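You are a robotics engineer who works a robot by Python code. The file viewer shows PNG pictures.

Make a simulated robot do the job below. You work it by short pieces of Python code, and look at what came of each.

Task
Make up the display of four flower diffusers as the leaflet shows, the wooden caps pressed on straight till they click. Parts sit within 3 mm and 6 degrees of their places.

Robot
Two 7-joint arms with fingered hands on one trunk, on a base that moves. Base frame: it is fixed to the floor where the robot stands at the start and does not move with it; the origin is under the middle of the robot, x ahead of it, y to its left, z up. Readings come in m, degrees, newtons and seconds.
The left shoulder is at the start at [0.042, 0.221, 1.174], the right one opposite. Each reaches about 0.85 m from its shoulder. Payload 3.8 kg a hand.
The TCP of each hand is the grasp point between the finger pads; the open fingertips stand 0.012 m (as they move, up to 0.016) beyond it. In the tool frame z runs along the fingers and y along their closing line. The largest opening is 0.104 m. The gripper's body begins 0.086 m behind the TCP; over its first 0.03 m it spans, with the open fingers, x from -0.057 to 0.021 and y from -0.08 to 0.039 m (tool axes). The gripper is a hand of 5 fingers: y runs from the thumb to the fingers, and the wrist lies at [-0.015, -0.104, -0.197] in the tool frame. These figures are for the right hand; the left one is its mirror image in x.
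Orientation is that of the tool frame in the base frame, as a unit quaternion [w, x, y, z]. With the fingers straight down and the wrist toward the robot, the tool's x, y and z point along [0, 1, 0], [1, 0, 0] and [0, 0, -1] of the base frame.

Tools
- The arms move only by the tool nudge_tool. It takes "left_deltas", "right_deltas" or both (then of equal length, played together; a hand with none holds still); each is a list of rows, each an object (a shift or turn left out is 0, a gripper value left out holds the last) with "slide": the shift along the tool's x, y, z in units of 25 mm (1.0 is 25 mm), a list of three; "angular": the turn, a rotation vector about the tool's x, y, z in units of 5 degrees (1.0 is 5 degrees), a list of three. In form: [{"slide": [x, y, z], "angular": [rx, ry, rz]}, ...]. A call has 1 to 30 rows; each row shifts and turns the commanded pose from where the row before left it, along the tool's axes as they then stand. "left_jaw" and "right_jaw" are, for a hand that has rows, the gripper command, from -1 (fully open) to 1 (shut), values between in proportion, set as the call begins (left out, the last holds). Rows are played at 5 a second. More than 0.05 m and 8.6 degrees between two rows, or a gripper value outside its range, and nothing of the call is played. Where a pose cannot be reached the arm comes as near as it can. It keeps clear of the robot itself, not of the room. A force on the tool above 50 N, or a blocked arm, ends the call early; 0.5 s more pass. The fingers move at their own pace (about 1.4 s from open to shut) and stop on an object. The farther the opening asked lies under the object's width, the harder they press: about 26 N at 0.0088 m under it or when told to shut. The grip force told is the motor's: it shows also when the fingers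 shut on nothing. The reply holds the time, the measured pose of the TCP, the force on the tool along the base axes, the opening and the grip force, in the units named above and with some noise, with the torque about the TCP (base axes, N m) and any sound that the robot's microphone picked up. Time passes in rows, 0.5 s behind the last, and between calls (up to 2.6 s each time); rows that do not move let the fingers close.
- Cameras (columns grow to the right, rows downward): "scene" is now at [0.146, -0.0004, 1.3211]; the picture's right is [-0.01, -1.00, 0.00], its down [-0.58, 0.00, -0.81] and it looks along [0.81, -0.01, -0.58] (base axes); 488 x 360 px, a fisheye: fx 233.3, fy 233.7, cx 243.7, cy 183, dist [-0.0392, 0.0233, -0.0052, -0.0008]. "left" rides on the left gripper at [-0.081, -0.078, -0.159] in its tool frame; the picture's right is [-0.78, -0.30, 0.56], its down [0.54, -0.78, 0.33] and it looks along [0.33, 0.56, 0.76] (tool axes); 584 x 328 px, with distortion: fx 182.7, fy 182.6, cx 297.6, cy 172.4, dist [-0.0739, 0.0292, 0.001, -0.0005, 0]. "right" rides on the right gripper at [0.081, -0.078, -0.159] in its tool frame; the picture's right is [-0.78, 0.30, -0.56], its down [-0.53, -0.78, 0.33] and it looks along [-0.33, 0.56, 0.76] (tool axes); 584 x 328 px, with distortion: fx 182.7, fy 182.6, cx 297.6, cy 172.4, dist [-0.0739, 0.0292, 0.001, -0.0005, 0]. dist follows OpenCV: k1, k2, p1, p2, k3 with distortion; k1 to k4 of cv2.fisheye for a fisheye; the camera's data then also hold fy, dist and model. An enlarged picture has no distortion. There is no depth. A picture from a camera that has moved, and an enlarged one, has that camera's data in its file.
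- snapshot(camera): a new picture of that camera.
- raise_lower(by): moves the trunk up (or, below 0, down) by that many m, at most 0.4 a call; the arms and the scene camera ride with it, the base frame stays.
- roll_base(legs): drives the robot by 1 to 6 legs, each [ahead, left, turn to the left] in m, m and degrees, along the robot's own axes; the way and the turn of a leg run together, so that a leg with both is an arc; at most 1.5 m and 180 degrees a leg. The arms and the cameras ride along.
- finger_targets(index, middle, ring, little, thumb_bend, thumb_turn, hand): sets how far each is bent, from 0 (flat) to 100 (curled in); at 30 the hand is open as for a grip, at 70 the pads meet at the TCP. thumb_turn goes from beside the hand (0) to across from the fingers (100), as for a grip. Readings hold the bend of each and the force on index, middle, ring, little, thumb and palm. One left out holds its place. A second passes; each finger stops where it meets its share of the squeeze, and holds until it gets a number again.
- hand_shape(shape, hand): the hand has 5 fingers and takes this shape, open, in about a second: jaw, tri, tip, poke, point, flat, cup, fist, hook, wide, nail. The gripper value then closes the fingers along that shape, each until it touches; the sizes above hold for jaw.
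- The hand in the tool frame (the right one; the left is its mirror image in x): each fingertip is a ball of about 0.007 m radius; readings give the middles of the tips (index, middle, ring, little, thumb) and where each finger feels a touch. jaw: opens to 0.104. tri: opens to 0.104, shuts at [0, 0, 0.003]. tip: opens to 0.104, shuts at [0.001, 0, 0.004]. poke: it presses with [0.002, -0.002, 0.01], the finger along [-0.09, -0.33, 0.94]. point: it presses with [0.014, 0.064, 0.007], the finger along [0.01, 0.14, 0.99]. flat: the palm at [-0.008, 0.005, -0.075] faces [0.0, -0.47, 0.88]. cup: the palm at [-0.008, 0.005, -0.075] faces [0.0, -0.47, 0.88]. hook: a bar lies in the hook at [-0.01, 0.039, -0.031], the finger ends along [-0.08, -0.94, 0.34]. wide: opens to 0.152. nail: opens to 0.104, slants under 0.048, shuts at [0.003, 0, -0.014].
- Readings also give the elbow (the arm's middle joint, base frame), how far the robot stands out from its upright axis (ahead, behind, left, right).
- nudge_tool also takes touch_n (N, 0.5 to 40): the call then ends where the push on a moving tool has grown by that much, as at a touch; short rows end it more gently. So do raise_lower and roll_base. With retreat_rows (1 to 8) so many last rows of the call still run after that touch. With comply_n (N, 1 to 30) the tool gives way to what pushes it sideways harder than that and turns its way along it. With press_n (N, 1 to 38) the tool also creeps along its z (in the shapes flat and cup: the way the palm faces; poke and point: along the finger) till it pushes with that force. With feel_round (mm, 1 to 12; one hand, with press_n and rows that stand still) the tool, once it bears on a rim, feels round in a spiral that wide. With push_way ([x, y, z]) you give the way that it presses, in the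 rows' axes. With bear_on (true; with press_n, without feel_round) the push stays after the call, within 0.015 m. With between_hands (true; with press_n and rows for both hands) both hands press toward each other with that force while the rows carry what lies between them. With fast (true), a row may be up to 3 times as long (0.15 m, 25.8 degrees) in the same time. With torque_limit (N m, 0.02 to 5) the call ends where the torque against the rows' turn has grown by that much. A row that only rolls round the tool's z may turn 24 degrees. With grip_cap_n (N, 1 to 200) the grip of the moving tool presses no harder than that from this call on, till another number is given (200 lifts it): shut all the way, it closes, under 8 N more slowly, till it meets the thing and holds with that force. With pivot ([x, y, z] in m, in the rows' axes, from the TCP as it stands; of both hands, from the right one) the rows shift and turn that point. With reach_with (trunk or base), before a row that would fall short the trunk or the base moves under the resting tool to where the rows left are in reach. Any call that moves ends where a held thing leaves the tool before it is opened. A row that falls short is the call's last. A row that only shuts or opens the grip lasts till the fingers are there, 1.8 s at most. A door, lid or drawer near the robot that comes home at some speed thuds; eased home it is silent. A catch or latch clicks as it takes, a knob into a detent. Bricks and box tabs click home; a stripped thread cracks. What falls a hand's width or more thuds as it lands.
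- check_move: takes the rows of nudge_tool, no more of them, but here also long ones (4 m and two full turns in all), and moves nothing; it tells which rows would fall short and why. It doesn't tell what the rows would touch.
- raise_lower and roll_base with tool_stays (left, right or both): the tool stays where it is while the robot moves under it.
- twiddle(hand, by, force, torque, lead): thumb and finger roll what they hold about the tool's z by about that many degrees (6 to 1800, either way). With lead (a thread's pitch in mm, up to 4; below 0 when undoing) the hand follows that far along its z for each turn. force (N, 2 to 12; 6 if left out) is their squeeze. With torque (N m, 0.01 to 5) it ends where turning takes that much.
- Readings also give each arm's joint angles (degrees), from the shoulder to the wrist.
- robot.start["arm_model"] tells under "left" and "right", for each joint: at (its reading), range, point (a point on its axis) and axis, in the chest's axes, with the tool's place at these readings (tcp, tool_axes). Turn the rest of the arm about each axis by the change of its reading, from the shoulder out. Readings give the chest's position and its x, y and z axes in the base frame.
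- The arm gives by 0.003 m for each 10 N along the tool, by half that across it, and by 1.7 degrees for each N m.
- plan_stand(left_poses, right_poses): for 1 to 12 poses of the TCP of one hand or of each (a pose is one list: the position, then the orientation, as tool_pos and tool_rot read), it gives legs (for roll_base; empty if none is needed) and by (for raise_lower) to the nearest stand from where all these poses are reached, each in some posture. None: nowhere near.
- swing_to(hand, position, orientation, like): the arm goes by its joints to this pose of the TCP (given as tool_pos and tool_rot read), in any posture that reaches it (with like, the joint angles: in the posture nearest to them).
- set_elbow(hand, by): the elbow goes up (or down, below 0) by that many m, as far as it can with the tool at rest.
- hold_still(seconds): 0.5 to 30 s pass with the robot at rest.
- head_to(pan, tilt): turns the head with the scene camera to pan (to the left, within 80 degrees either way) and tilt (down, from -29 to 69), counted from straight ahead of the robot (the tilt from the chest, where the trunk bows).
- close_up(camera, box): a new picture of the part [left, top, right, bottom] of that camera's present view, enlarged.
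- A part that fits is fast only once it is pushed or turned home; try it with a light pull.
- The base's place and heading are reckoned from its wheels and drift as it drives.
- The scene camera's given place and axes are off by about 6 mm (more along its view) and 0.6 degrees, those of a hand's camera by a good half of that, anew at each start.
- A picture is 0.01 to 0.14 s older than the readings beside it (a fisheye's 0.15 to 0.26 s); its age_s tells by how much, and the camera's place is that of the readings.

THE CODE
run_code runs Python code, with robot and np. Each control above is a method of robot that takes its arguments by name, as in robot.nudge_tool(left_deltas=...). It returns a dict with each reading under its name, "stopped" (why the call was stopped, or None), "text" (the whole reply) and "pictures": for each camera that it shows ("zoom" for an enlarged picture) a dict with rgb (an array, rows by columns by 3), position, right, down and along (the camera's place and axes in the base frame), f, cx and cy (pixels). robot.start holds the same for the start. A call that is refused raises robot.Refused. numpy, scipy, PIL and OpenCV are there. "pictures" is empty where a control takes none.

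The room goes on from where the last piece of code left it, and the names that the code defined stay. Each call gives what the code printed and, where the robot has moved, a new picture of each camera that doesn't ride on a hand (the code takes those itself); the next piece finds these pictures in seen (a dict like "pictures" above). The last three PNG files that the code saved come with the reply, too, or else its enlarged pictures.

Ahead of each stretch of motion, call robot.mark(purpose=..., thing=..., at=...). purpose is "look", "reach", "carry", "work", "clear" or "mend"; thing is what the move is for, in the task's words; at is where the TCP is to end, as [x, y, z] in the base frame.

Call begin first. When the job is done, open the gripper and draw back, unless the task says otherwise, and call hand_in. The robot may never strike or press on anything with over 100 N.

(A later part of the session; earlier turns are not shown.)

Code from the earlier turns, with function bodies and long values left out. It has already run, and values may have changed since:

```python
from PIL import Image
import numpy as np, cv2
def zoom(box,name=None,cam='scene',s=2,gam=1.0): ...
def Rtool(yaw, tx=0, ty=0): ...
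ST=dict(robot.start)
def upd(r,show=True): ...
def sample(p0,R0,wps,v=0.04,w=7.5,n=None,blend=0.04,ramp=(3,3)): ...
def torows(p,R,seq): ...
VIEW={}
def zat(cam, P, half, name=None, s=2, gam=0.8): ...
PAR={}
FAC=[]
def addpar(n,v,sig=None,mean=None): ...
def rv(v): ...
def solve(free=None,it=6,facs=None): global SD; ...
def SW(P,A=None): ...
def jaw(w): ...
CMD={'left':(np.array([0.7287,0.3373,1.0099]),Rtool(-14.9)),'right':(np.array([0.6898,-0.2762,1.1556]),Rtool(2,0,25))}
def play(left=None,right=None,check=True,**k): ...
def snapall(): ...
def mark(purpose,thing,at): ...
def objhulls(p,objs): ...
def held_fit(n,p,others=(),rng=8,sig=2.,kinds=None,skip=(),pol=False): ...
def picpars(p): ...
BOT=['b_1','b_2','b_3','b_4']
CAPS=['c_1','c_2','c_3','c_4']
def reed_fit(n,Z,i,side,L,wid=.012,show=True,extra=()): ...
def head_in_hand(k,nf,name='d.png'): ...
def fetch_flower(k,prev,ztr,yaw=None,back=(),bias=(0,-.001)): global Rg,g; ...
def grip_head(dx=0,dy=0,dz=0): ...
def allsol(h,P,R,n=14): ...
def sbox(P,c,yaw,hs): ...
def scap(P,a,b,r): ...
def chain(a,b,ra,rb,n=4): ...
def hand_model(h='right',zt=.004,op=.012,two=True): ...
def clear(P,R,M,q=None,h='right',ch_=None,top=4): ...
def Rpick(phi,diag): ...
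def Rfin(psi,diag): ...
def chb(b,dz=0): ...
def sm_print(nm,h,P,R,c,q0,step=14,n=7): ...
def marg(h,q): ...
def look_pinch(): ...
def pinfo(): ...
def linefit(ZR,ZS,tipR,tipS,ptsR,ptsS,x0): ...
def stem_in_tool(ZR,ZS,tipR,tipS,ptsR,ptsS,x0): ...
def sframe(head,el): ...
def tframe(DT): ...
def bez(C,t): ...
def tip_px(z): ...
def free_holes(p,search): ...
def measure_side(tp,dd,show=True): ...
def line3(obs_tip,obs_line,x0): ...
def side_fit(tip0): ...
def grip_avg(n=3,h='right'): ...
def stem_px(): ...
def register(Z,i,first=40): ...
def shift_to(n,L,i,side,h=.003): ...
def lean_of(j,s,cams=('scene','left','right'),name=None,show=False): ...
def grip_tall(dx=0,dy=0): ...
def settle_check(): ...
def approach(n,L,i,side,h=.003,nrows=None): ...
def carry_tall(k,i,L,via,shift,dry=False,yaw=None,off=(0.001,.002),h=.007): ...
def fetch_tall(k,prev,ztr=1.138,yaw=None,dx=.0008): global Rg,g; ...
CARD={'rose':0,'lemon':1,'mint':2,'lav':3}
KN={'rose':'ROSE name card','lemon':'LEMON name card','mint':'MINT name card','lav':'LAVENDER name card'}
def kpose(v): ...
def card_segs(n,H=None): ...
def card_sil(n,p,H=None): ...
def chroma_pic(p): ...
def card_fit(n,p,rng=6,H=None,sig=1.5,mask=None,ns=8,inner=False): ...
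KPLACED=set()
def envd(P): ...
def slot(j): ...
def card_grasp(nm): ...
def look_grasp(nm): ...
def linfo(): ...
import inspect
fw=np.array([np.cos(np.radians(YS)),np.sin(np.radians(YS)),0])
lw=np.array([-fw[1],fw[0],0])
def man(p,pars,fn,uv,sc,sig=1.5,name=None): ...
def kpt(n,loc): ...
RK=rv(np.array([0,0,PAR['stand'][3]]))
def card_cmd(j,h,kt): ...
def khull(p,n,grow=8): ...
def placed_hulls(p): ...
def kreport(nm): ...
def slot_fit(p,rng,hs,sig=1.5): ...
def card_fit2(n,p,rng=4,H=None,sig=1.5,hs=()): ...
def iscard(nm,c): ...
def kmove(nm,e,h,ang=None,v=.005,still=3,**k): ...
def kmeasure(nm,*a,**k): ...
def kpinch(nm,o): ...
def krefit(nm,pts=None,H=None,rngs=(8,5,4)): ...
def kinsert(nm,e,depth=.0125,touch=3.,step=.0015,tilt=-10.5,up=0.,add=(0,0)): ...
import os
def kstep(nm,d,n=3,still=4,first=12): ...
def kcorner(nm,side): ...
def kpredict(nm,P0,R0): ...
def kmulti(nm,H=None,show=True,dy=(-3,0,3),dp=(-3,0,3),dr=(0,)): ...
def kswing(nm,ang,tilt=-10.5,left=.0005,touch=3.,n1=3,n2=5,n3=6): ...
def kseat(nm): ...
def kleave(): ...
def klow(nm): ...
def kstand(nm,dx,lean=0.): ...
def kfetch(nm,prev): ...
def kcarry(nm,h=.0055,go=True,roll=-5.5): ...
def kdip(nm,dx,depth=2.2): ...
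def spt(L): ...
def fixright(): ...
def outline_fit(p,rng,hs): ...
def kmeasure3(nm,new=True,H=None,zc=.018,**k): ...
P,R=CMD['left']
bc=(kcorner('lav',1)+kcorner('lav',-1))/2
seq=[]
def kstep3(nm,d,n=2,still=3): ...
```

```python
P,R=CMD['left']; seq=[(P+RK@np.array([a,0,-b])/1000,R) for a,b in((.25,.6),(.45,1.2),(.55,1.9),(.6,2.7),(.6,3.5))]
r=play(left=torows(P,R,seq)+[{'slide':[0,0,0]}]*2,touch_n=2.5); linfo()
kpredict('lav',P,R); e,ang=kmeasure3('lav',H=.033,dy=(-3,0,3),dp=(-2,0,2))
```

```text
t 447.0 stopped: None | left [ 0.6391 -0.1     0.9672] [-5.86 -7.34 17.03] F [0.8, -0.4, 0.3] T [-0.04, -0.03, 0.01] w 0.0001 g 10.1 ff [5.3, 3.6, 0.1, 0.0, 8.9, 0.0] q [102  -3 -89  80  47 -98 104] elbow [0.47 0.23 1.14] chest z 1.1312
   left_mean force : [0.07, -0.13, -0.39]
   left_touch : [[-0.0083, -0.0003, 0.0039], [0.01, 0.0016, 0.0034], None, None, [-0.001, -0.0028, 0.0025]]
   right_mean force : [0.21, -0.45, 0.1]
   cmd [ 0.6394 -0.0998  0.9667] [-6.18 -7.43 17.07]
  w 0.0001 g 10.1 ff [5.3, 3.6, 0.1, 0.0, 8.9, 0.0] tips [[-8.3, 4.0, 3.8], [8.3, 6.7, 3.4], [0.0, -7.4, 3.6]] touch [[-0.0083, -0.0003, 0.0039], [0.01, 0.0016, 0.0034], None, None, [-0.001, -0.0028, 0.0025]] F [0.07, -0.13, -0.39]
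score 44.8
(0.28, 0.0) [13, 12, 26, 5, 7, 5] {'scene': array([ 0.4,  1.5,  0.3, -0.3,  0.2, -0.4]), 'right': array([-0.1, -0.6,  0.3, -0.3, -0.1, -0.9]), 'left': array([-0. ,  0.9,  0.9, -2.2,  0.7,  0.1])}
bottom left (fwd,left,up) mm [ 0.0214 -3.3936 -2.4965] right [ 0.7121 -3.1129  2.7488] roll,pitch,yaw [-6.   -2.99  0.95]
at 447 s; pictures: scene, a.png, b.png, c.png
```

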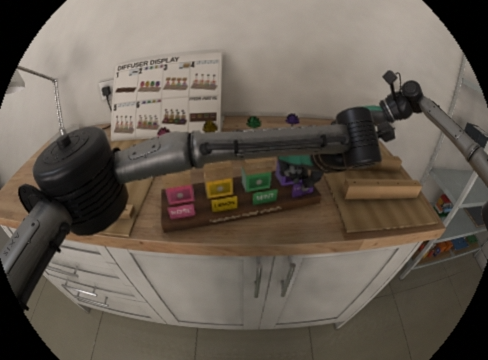

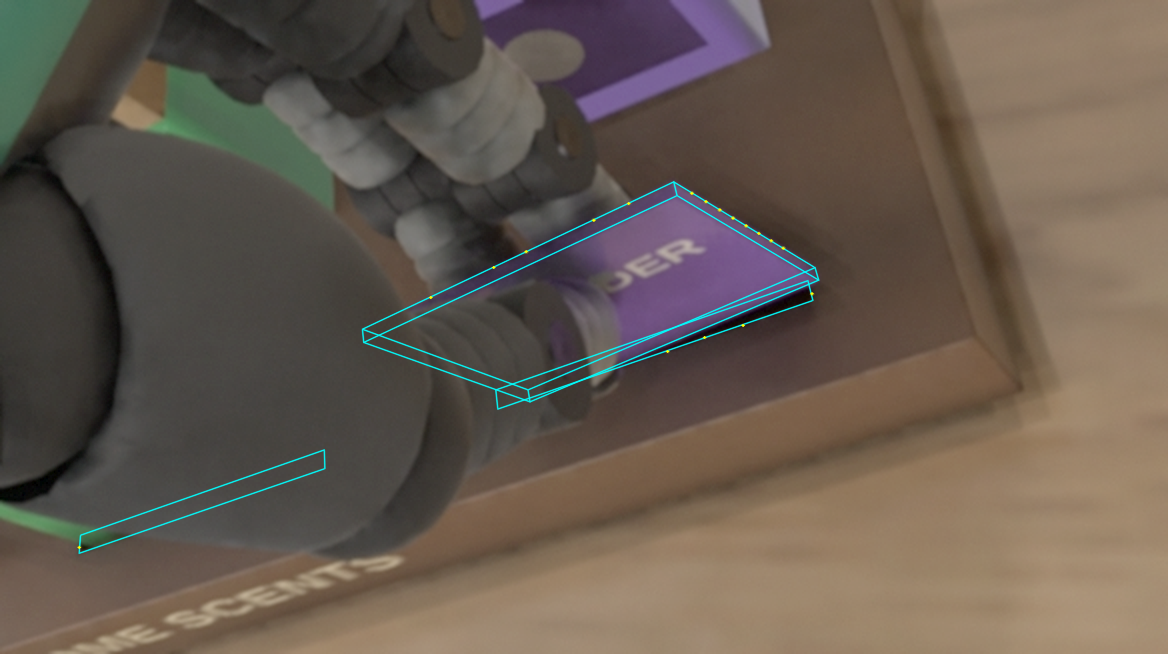

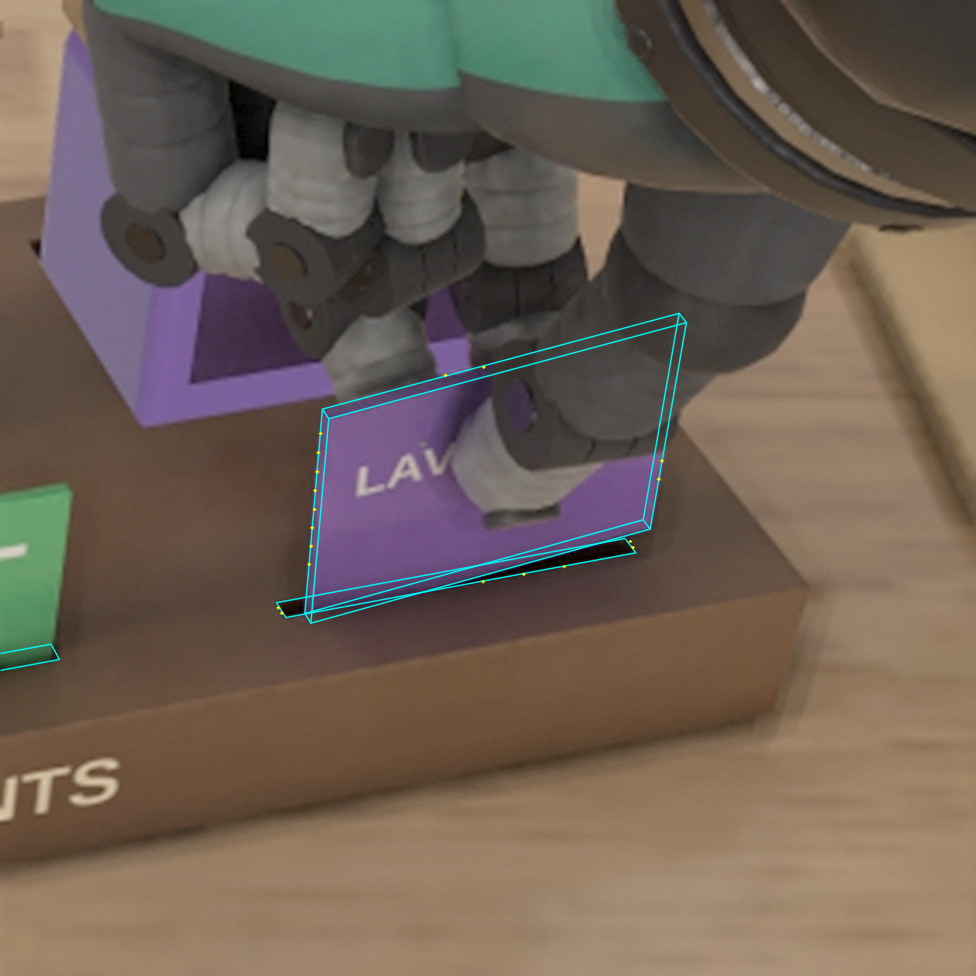

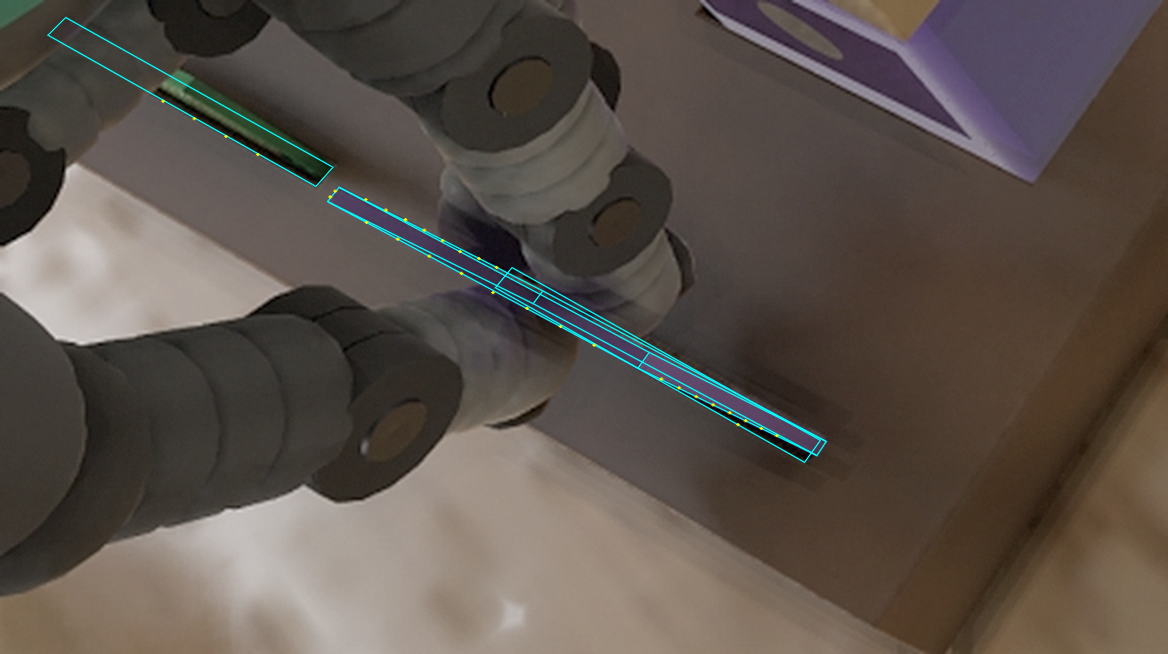

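```python
src=inspect.getsource(kswing).replace("fx=-.026*np.sin(np.radians(ang[1]))*.8","fx=-.026*np.sin(np.radians(ang[1]))*.8+.0009").replace("W_/2+.0001","W_/2+.0005"); exec(src)
P,R=kswing('lav',ang,left=.0007)
def kseat3(nm,new=True):
    j=CARD[nm]; addpar('h_'+nm,np.r_[slot(j)+[0,0,.028]+fw*.0005,PAR['stand'][3],0,0],[.004,.004,.004,.05,.1,.05]); return kmeasure3(nm,new=new,H=.024,zc=.014,dy=(0,),dp=(-4,-2,0,3))
e,ang=kseat3('lav')
```

```text
t 450.6 stopped: stopped in row 14 (left hand): the force on the tool changed by as much as was asked; the commanded pose now lies on the row's line, as far along as the tool got | left [ 0.6408 -0.0982  0.9561] [ -0.54 -10.08  15.39] F [-0.6, -0.5, 2.0] T [-0.02, 0.02, 0.02] w 0.0001 g 9.7 ff [5.5, 3.7, 0.0, 0.1, 9.6, 0.1] q [102  -6 -91  76  46 -99 100] elbow [0.46 0.21 1.14] chest z 1.1312
   left_touch : [[-0.0079, -0.0006, 0.0026], [0.01, 0.0023, 0.0034], None, None, [-0.0005, -0.0019, 0.0042]]
   stopped in row 14 (left hand) : the force on the tool changed by as much as was asked; the commanded pose now lies on the row's line, as far along as the tool got
   cmd [ 0.641  -0.0987  0.9562] [ -0.43 -10.5   15.35]
  w 0.0001 g 9.7 ff [5.5, 3.7, 0.0, 0.1, 9.6, 0.1] tips [[-8.3, 4.0, 3.8], [8.3, 6.7, 3.4], [0.8, -7.4, 3.2]] touch [[-0.0079, -0.0006, 0.0026], [0.01, 0.0023, 0.0034], None, None, [-0.0005, -0.0019, 0.0042]] F [0.07, -0.13, -0.39]
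14
score 33.4
(0.43, 0.0) [13, 11, 26, 2, 2, 8] {'scene': array([ 0.4,  1.4,  0.2, -0.4,  0.3, -0.3]), 'right': array([ 0.1, -0.4,  0.3, -0.3, -0.1, -0.8]), 'left': array([-0.1,  0.5,  1.1, -1.3,  1.1, -0.5])}
bottom left (fwd,left,up) mm [  0.9514   1.0203 -10.075 ] right [  0.8643   1.0203 -10.0334] roll,pitch,yaw [-0.05 -1.18 -0.1 ]
at 451 s; pictures: scene, a.png, b.png, c.png
```

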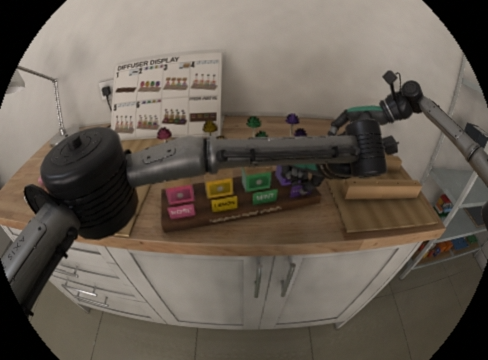

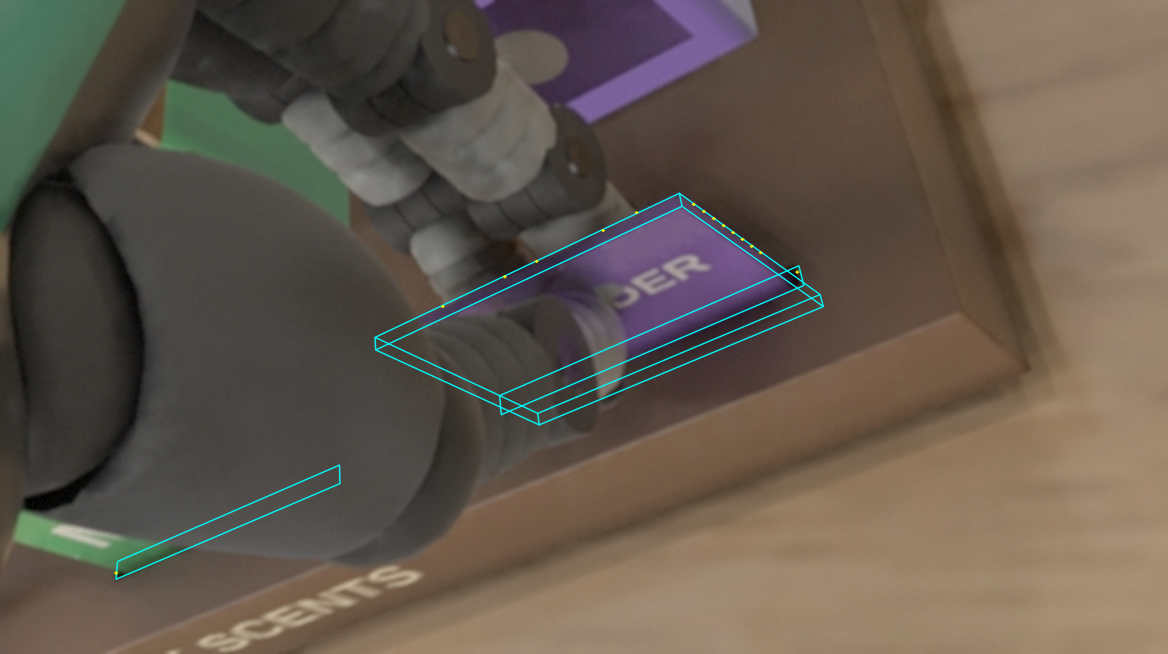

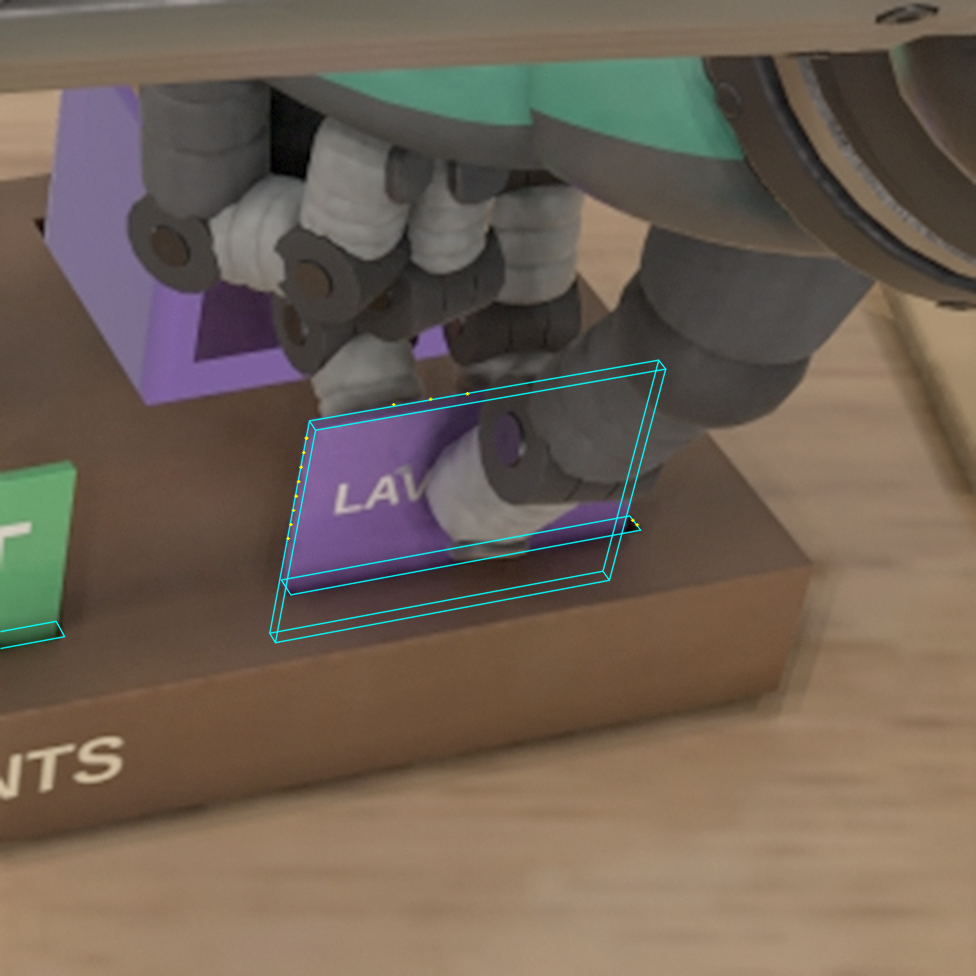

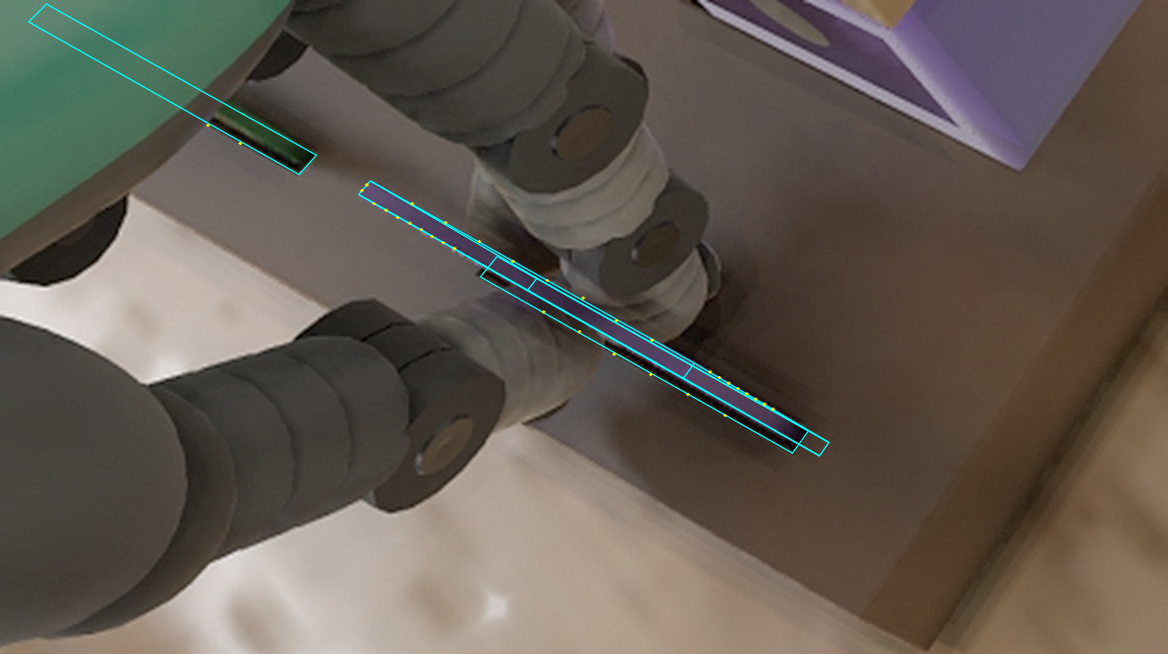

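```python
p0,R0=CMD['left']; mark('clear',KN['lav'],p0+[0,0,.045]-fw*.035)
piv=np.array([0,.0006,.0036]); R1=RK@rv(np.radians([0,-1.5,0]))@RK.T@R0; p1=p0+R0@piv-R1@piv
seq=[(p1,R1),(p1,R1)]+sample(p1,R1,[(p1+[0,0,.026],R1),(p1+[0,0,.045]-fw*.035+lw*.01,R1)],v=.016,w=2.5,blend=.01,ramp=(3,1))
print([np.round((P-p0)@RK*1000,1) for P,R in seq])
r=play(left=torows(p0,R0,seq),left_jaw=jaw(.0075)); linfo(); KPLACED.add('lav')
snapall(); zat('right',slot(3)+[0,0,.014],.05,'a.png'); zat('scene',slot(3)+[0,0,.014],.06,'b.png')
# retreat, checked only
p0,R0=CMD['left']; PL=np.array([.56,.33,1.07]); RL=Rtool(0,-15); M100=hand_model('left',op=.08,two=False)
sl_=sample(p0,R0,[(np.array([.565,.02,1.02]),Rtool(8,-12)),(PL,RL)],v=.04,w=5,blend=.05,ramp=(2,4))
print(len(sl_),[clear(P,R,M100,h='left',top=1)[0] for P,R in sl_])
pr,Rr=CMD['right']; PR=pr-lw*.07+[0,0,.05]; sr_=sample(pr,Rr,[(PR,Rr)],n=len(sl_))
print(robot.check_move(left_deltas=torows(p0,R0,sl_),right_deltas=torows(pr,Rr,sr_))['text'][:600])
```

```text
[array([-0.1, -0. , -0. ]), array([-0.1, -0. , -0. ]), array([-0.1, -0. ,  4.3]), array([-0.1, -0. , 13. ]), array([-2.8,  0.8, 25.5]), array([-12.9,   3.7,  32.9]), array([-24. ,   6.8,  38.9]), array([-35.1,  10. ,  45. ])]
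t 452.6 stopped: None | left [ 0.6056 -0.0968  1.0016] [ -0.69 -11.94  15.18] F [0.3, 0.6, -0.7] T [0.0, -0.04, -0.01] w 0.0072 g 0.1 ff [0.1, 0.0, 0.0, 0.1, 0.1, 0.0] q [ 108   -5  -90   84   51 -105  104] elbow [0.46 0.21 1.17] chest z 1.1317
   cmd [ 0.6048 -0.0941  1.0012] [ -0.6  -11.99  15.39]
  w 0.0072 g 0.1 ff [0.1, 0.0, 0.0, 0.1, 0.1, 0.0] tips [[-8.9, 10.7, 3.3], [8.5, 10.9, 3.5], [0.2, -10.5, 3.5]] touch [[-0.0079, -0.0006, 0.0026], [0.01, 0.0023, 0.0034], None, None, [-0.0005, -0.0019, 0.0042]] F [0.07, -0.13, -0.39]
13 [(15, 'index', 'bot3'), (19, 'index', 'fl2R'), (27, 'index', 'fl2L'), (27, 'fingers', 'fl1R'), (22, 'index', 'fl1L'), (21, 'fingers', 'fl0R'), (12, 'fingers', 'fl0L'), (17, 'index', 'fl0L'), (45, 'index', 'fl0L'), (79, 'index', 'fl0L'), (107, 'index', 'fl0L'), (125, 'index', 'fl0L'), (135, 'index', 'fl0L')]
left hand would fall short: row 10 (row 10: joint 4 at its end (1 is at the shoulder); short by 0.02 m and 1.0 degrees; another posture of the arm reaches the last pose; with reach_with the robot looks for a place from which the rows are in reach)
left fingertips at the last pose, as now bent (base frame): [[0.571, 0.321, 1.069], [0.572, 0.339, 1.069], [0.538, 0.355, 1.122], [0.536, 0.366, 1.128], [0.55, 0.33, 1.064]]
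right fingertips at the last pose, as now bent (base frame): [[0.756, -0.27, 1.062], [0.759, -0.283, 1.053], [0.743, -0.338, 1.094], [0.746, -0.351, 1.094], [0.703, -0.295, 1.063
at 453 s; pictures: scene, a.png, b.png
```

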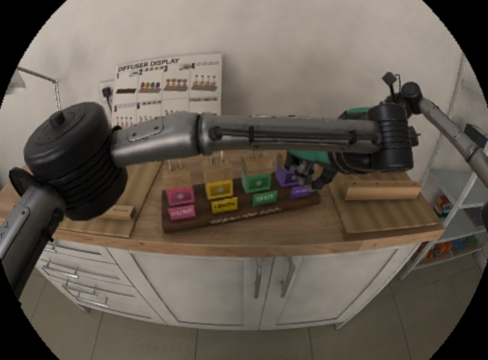

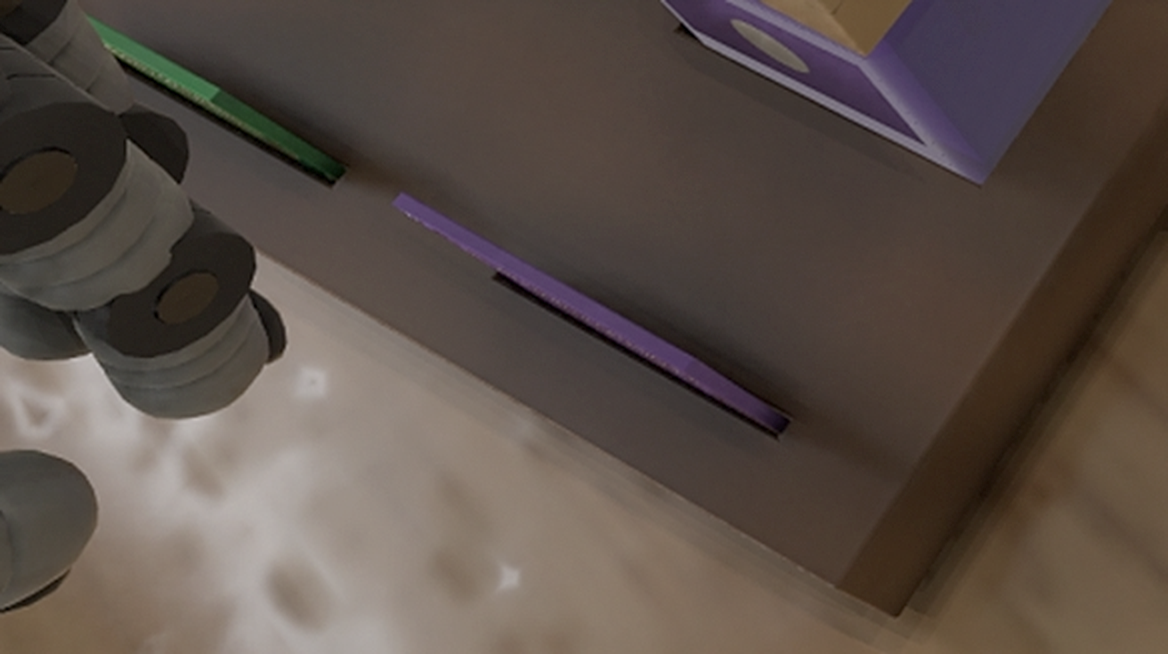

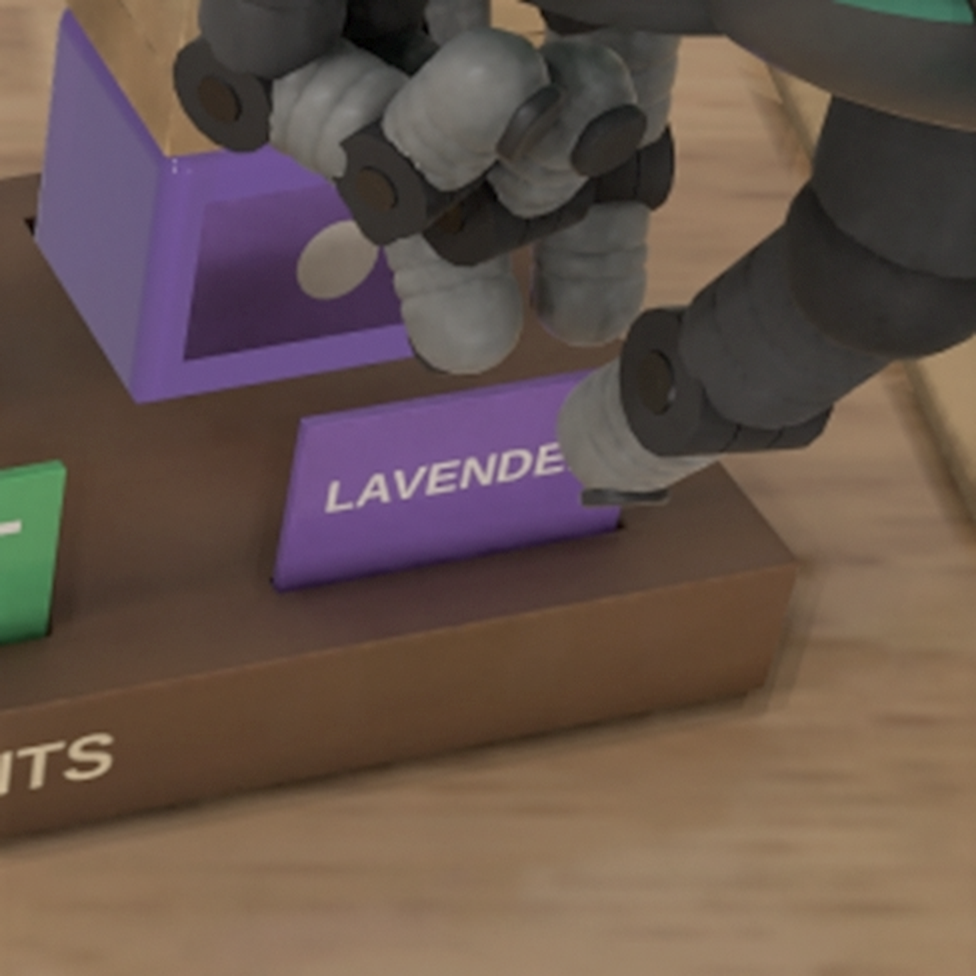

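```python
KPLACED.discard('lav'); e,ang=kseat3('lav',new=False); KPLACED.add('lav'); print((PAR['h_lav'][:3]-slot(3))@RK*1000)
```

```text
score 54.0
(0.2, 0.0) [20, 15, 24, 1, 0, 13] {'left': array([ 0.1,  0.7,  0.9, -2.1,  0.5,  0.4]), 'scene': array([ 0.2,  1.4, -0.5, -0.3, -0.1, -0.4]), 'right': array([-0.1, -0.5,  0.4, -0.5, -0.2, -0.6])}
bottom left (fwd,left,up) mm [  0.9654  -0.398  -10.8771] right [  0.7308  -0.3975 -10.9185] roll,pitch,yaw [ 0.05 -0.28 -0.27]
[ 0.661  -0.4285 27.3017]
at 453 s; pictures: a.png, b.png, c.png
```

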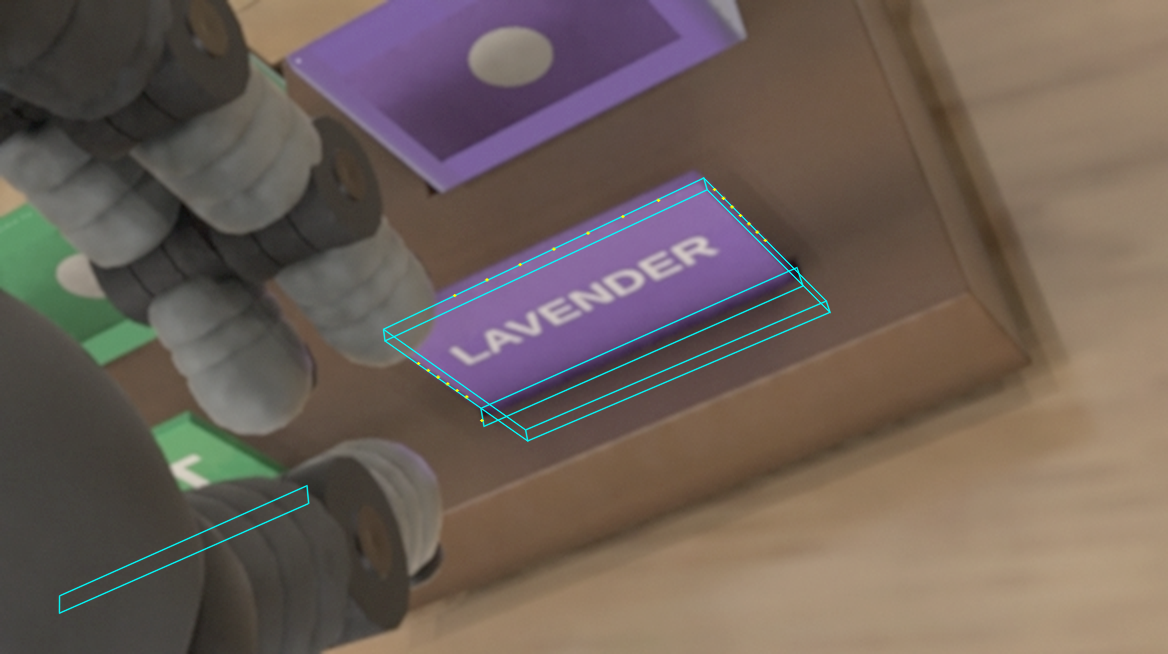

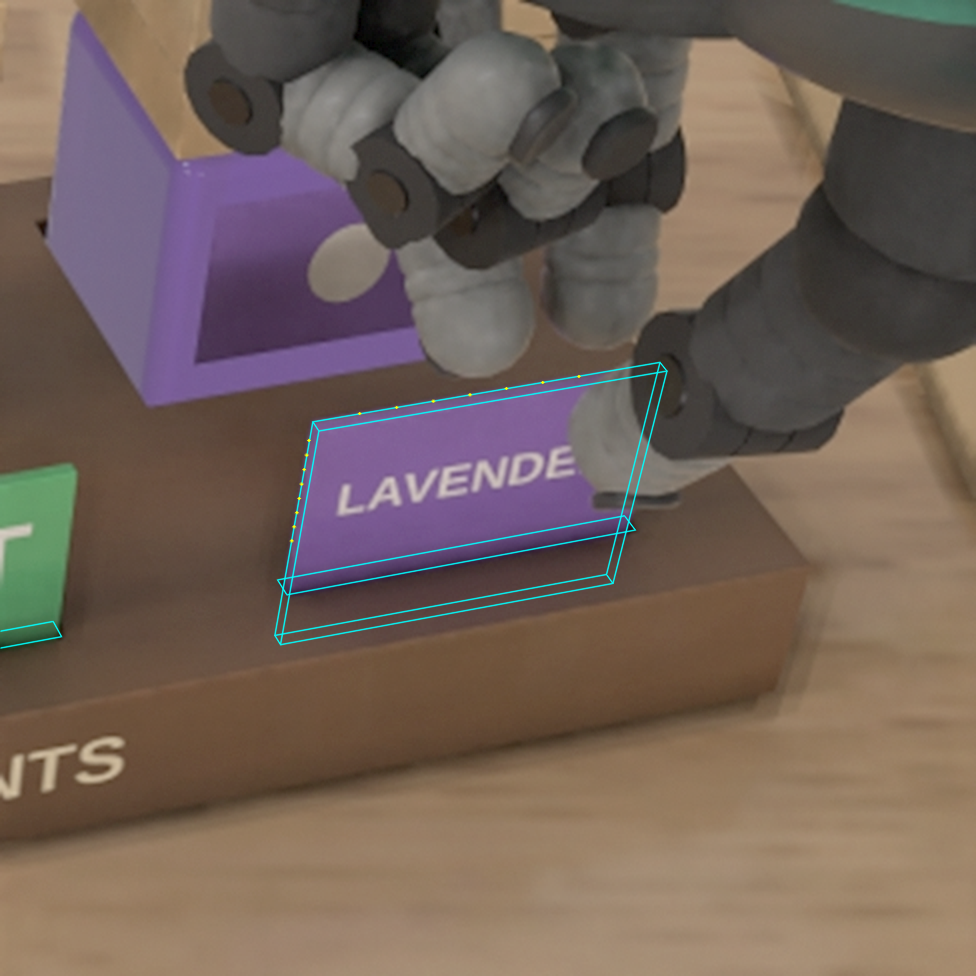

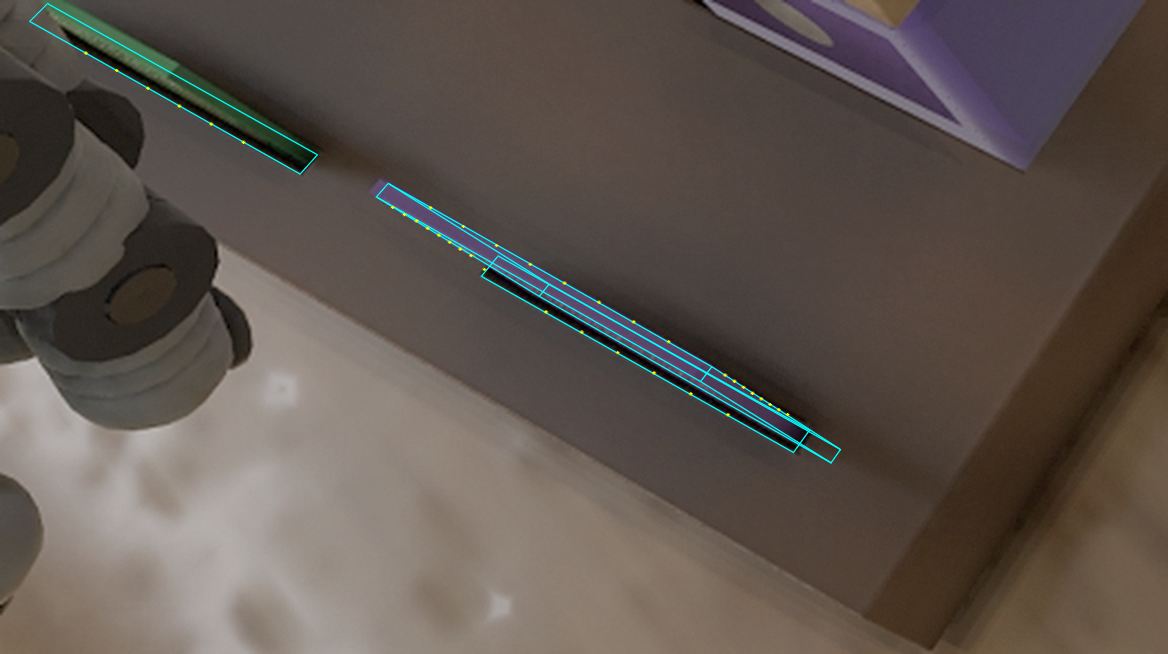

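```python
p0,R0=CMD['left']; PL=np.array([.59,.37,1.06]); RL=Rtool(0,-10); M60=hand_model('left',op=.066,two=False)
sl_=sample(p0,R0,[(np.array([.578,.02,1.012]),Rtool(8,-11)),(np.array([.566,.21,1.02]),Rtool(2,-9)),(PL,RL)],v=.04,w=5,blend=.05,ramp=(2,4))
cl=[clear(P,R,M60,h='left',top=1)[0] for P,R in sl_]; print(len(sl_),cl); assert min(cl)[0]>=12
pr,Rr=CMD['right']; PR=pr-lw*.07+[0,0,.05]; sr_=sample(pr,Rr,[(PR,Rr)],n=len(sl_))
Mr=hand_model('right',op=.104,two=False); print([clear(P,R,Mr,h='right',top=1)[0] for P,R in [(pr,Rr)]+sr_[::3]])
mark('clear','the finished display',PL)
r=play(left=torows(p0,R0,sl_),right=torows(pr,Rr,sr_),left_jaw=jaw(.066),right_jaw=-1.)
snapall(); zat('scene',SW([-.02,0,.07]),.21,'a.png'); zat('right',SW([-.02,0,.06]),.13,'b.png')
Image.fromarray(VIEW['left']['rgb']).resize((1168,656),Image.BICUBIC).save('c.png')
```

```text
14 [(16, 'index', 'bot3'), (19, 'fingers', 'fl2R'), (24, 'index', 'bot2'), (20, 'fingers', 'fl1R'), (21, 'index', 'fl1R'), (14, 'fingers', 'fl0R'), (13, 'index', 'fl0R'), (19, 'index', 'fl0L'), (44, 'index', 'fl0L'), (76, 'index', 'fl0L'), (111, 'index', 'fl0L'), (121, 'fingers', 'krack'), (126, 'fingers', 'krack'), (129, 'fingers', 'krack')]
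[(45, 'fingers', 'track'), (45, 'fingers', 'track'), (51, 'fingers', 'track'), (63, 'fingers', 'track'), (76, 'fingers', 'track'), (88, 'fingers', 'track')]
t 456.1 stopped: None | left [0.5896 0.3711 1.0602] [ -0.07 -10.14  -0.07] F [-0.9, -0.1, 0.6] T [0.0, -0.01, 0.0] w 0.0663 g 0.1 ff [0.0, 0.0, 0.1, 0.1, 0.0, 0.0] q [112  96 -79 133  72 -74  46] elbow [0.22 0.59 1.13] chest z 1.1291
   cmd [0.59 0.37 1.06] [  0. -10.  -0.]
t 456.1 stopped: None | right [ 0.731  -0.2866  1.0626] [34.82  4.16 17.85] F [-0.1, 0.1, 0.0] T [0.01, 0.02, -0.01] w 0.0967 g 0.0 ff [0.0, 0.0, 0.1, 0.0, 0.0, 0.0] q [108  30 -78  16 121 -90 -21] elbow [ 0.39 -0.29  1.17] chest z 1.1291
   cmd [ 0.7315 -0.2876  1.0628] [34.95  4.05 17.82]
at 459 s; pictures: scene, a.png, b.png, c.png
```

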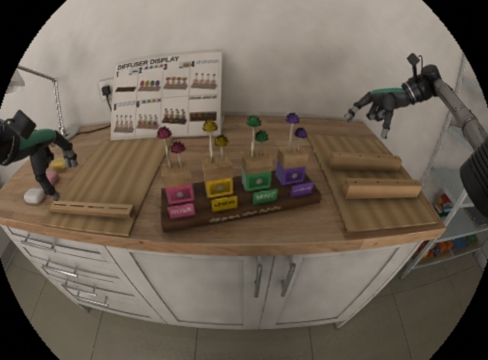

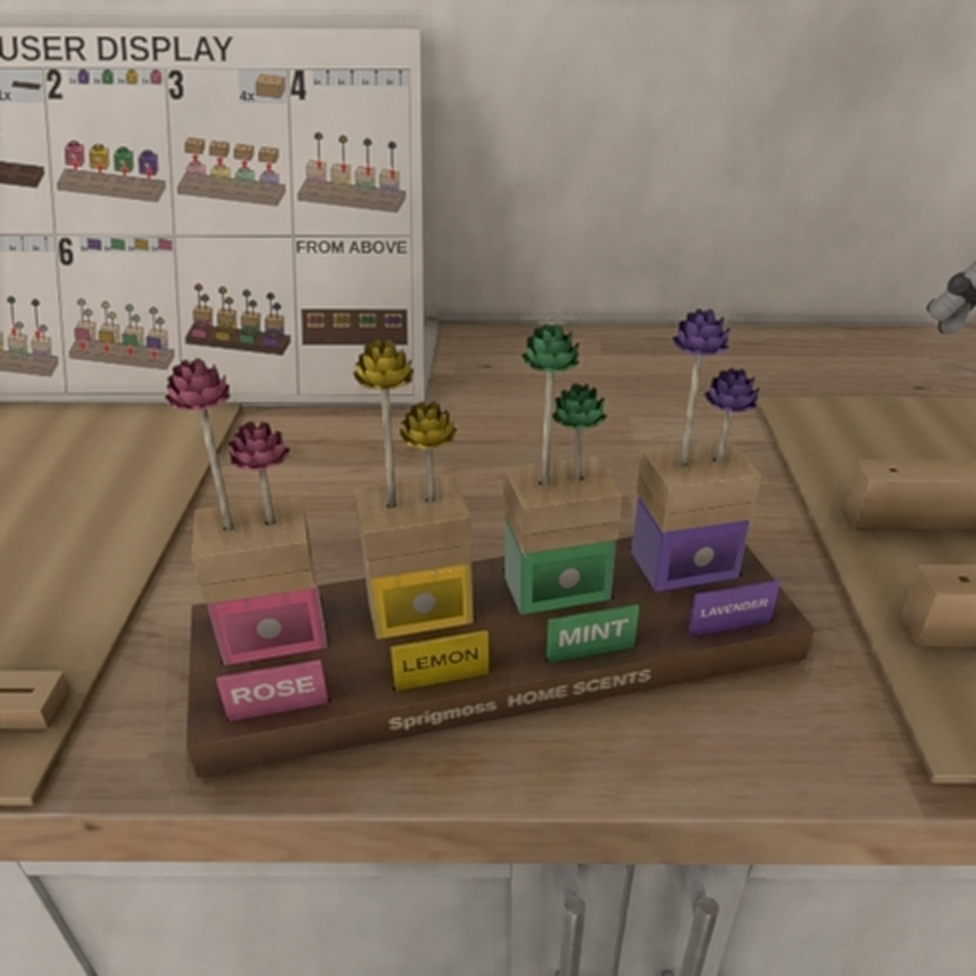

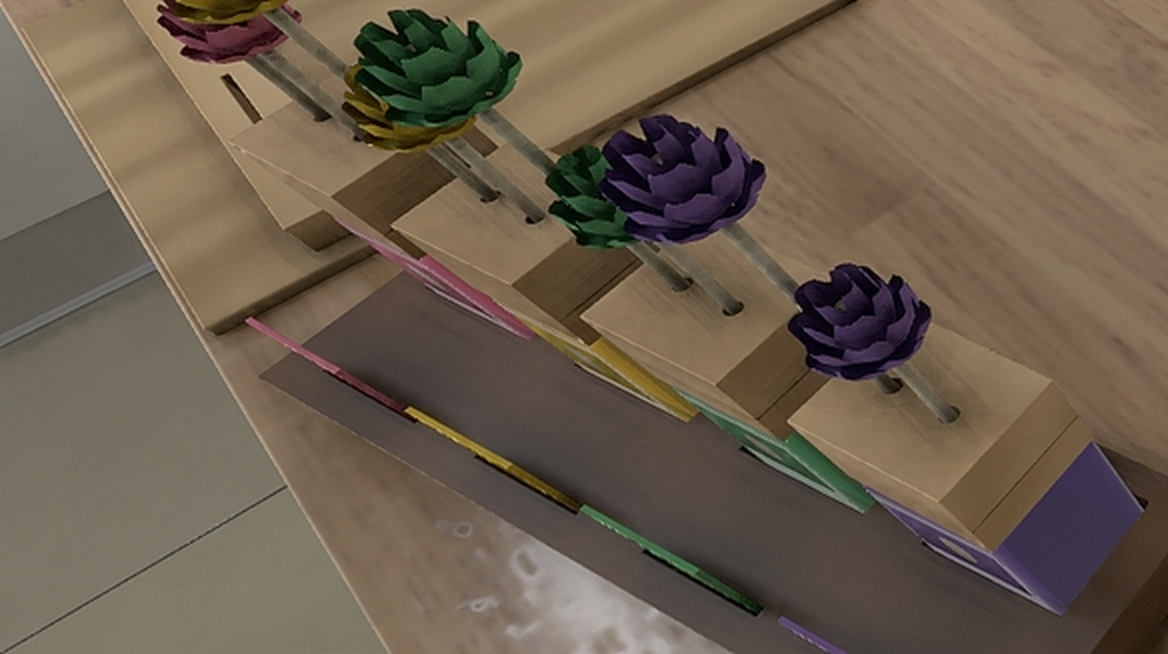

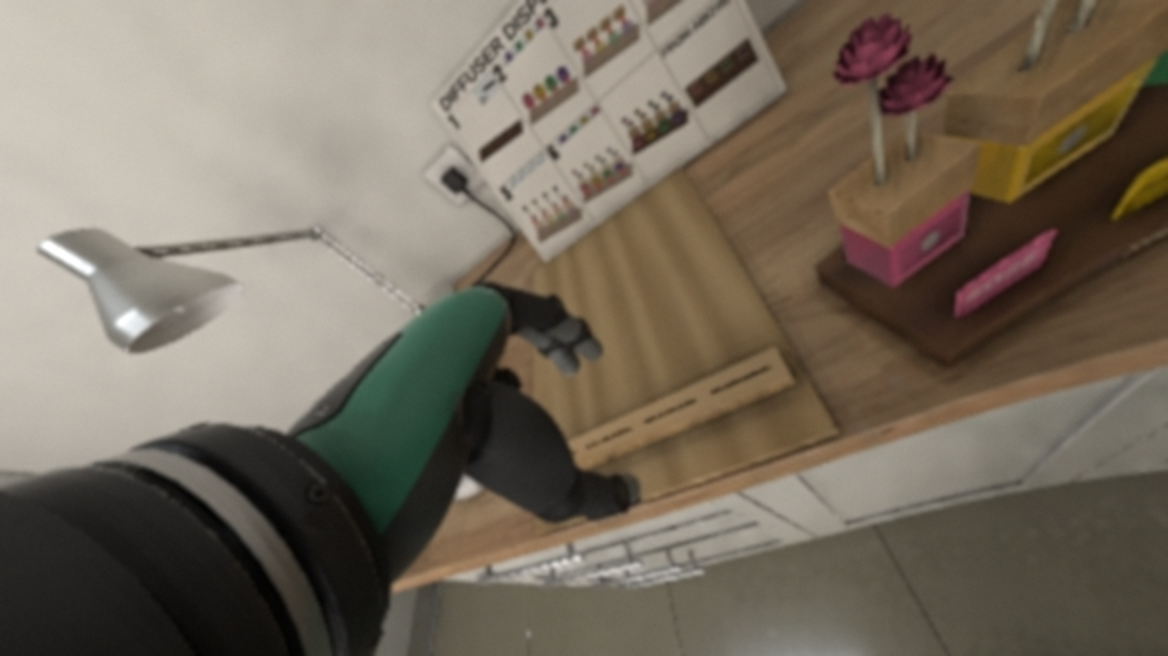

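```python
snapall()
Z=[zat('scene',SW([-.03,.07,.03]),.11),zat('scene',SW([-.03,-.07,.03]),.11),zat('right',SW([-.03,.05,.03]),.08),zat('right',SW([-.03,-.08,.03]),.08)]
shots=list({picpars(p)[1] for p in Z})
FAC[:]=[f for f in FAC if not(str(f['name']).startswith('h_'))]
for rng in(14,6,4):
    F=[slot_fit(p,rng,placed_hulls(p) if p['cam']=='scene' else []) for p in Z]+[outline_fit(p,rng,placed_hulls(p)+objhulls(p,BOT+CAPS)) for p in Z]+[held_fit(n,p,[o for o in CAPS if o!=n],rng=min(rng,8),sig=3,kinds=(1,)) for p in Z for n in CAPS]
    q=solve(free=shots)
print(q,[np.round(PAR[s]*1000,1) for s in shots])
for nm in CARD:
    j=CARD[nm]; n='h_'+nm; addpar(n,np.r_[slot(j)+[0,0,.028]+fw*.0006,PAR['stand'][3],0,0],[.004,.004,.004,.05,.1,.05])
    ZZ=[zat('scene',slot(j)+[0,0,.014],.04),zat('right',slot(j)+[0,0,.014],.04)]
    for rng in(12,8): [card_fit(n,z,rng,H=.024) for z in ZZ]; solve(free=[n])
    for rng in(6,4): F=[card_fit2(n,z,rng,H=.024) for z in ZZ]; q=solve(free=[n])
    print(nm,q,[0 if f is None else len(f['uv']) for f in F],end=' '); kreport(nm)
z=zat('scene',SW([0,.06,.1]),.11,'a.png'); z=zat('scene',SW([0,-.07,.1]),.11,'b.png'); z=zoom([160,92,224,142],'c.png','scene')
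```

```text
(0.27, 0.0) [array([ 0.2, -1.6,  0.5, -0.3,  0.8, -1.6]), array([ 0.4,  1.4,  0.3, -0.8,  0.2,  0. ])]
rose (0.05, 0.0) [25, 0] bottom left (fwd,left,up) mm [  0.857    0.5145 -10.289 ] right [  0.4213   0.5164 -10.3398] roll,pitch,yaw [ 0.06  0.19 -0.5 ]
lemon (0.11, 0.0) [25, 3] bottom left (fwd,left,up) mm [-0.1838 -0.8013 -9.9177] right [ -0.0291  -0.801  -10.0248] roll,pitch,yaw [0.12 1.08 0.18]
mint (0.08, 0.0) [25, 0] bottom left (fwd,left,up) mm [  0.157   -0.1375 -10.0149] right [  0.1572  -0.1372 -10.1844] roll,pitch,yaw [0.19 0.56 0.  ]
lav (0.1, 0.0) [25, 2] bottom left (fwd,left,up) mm [  0.0205   0.5081 -10.0804] right [ -0.2917   0.5094 -10.2677] roll,pitch,yaw [ 0.22  0.63 -0.36]
at 475 s; pictures: a.png, b.png, c.png
```

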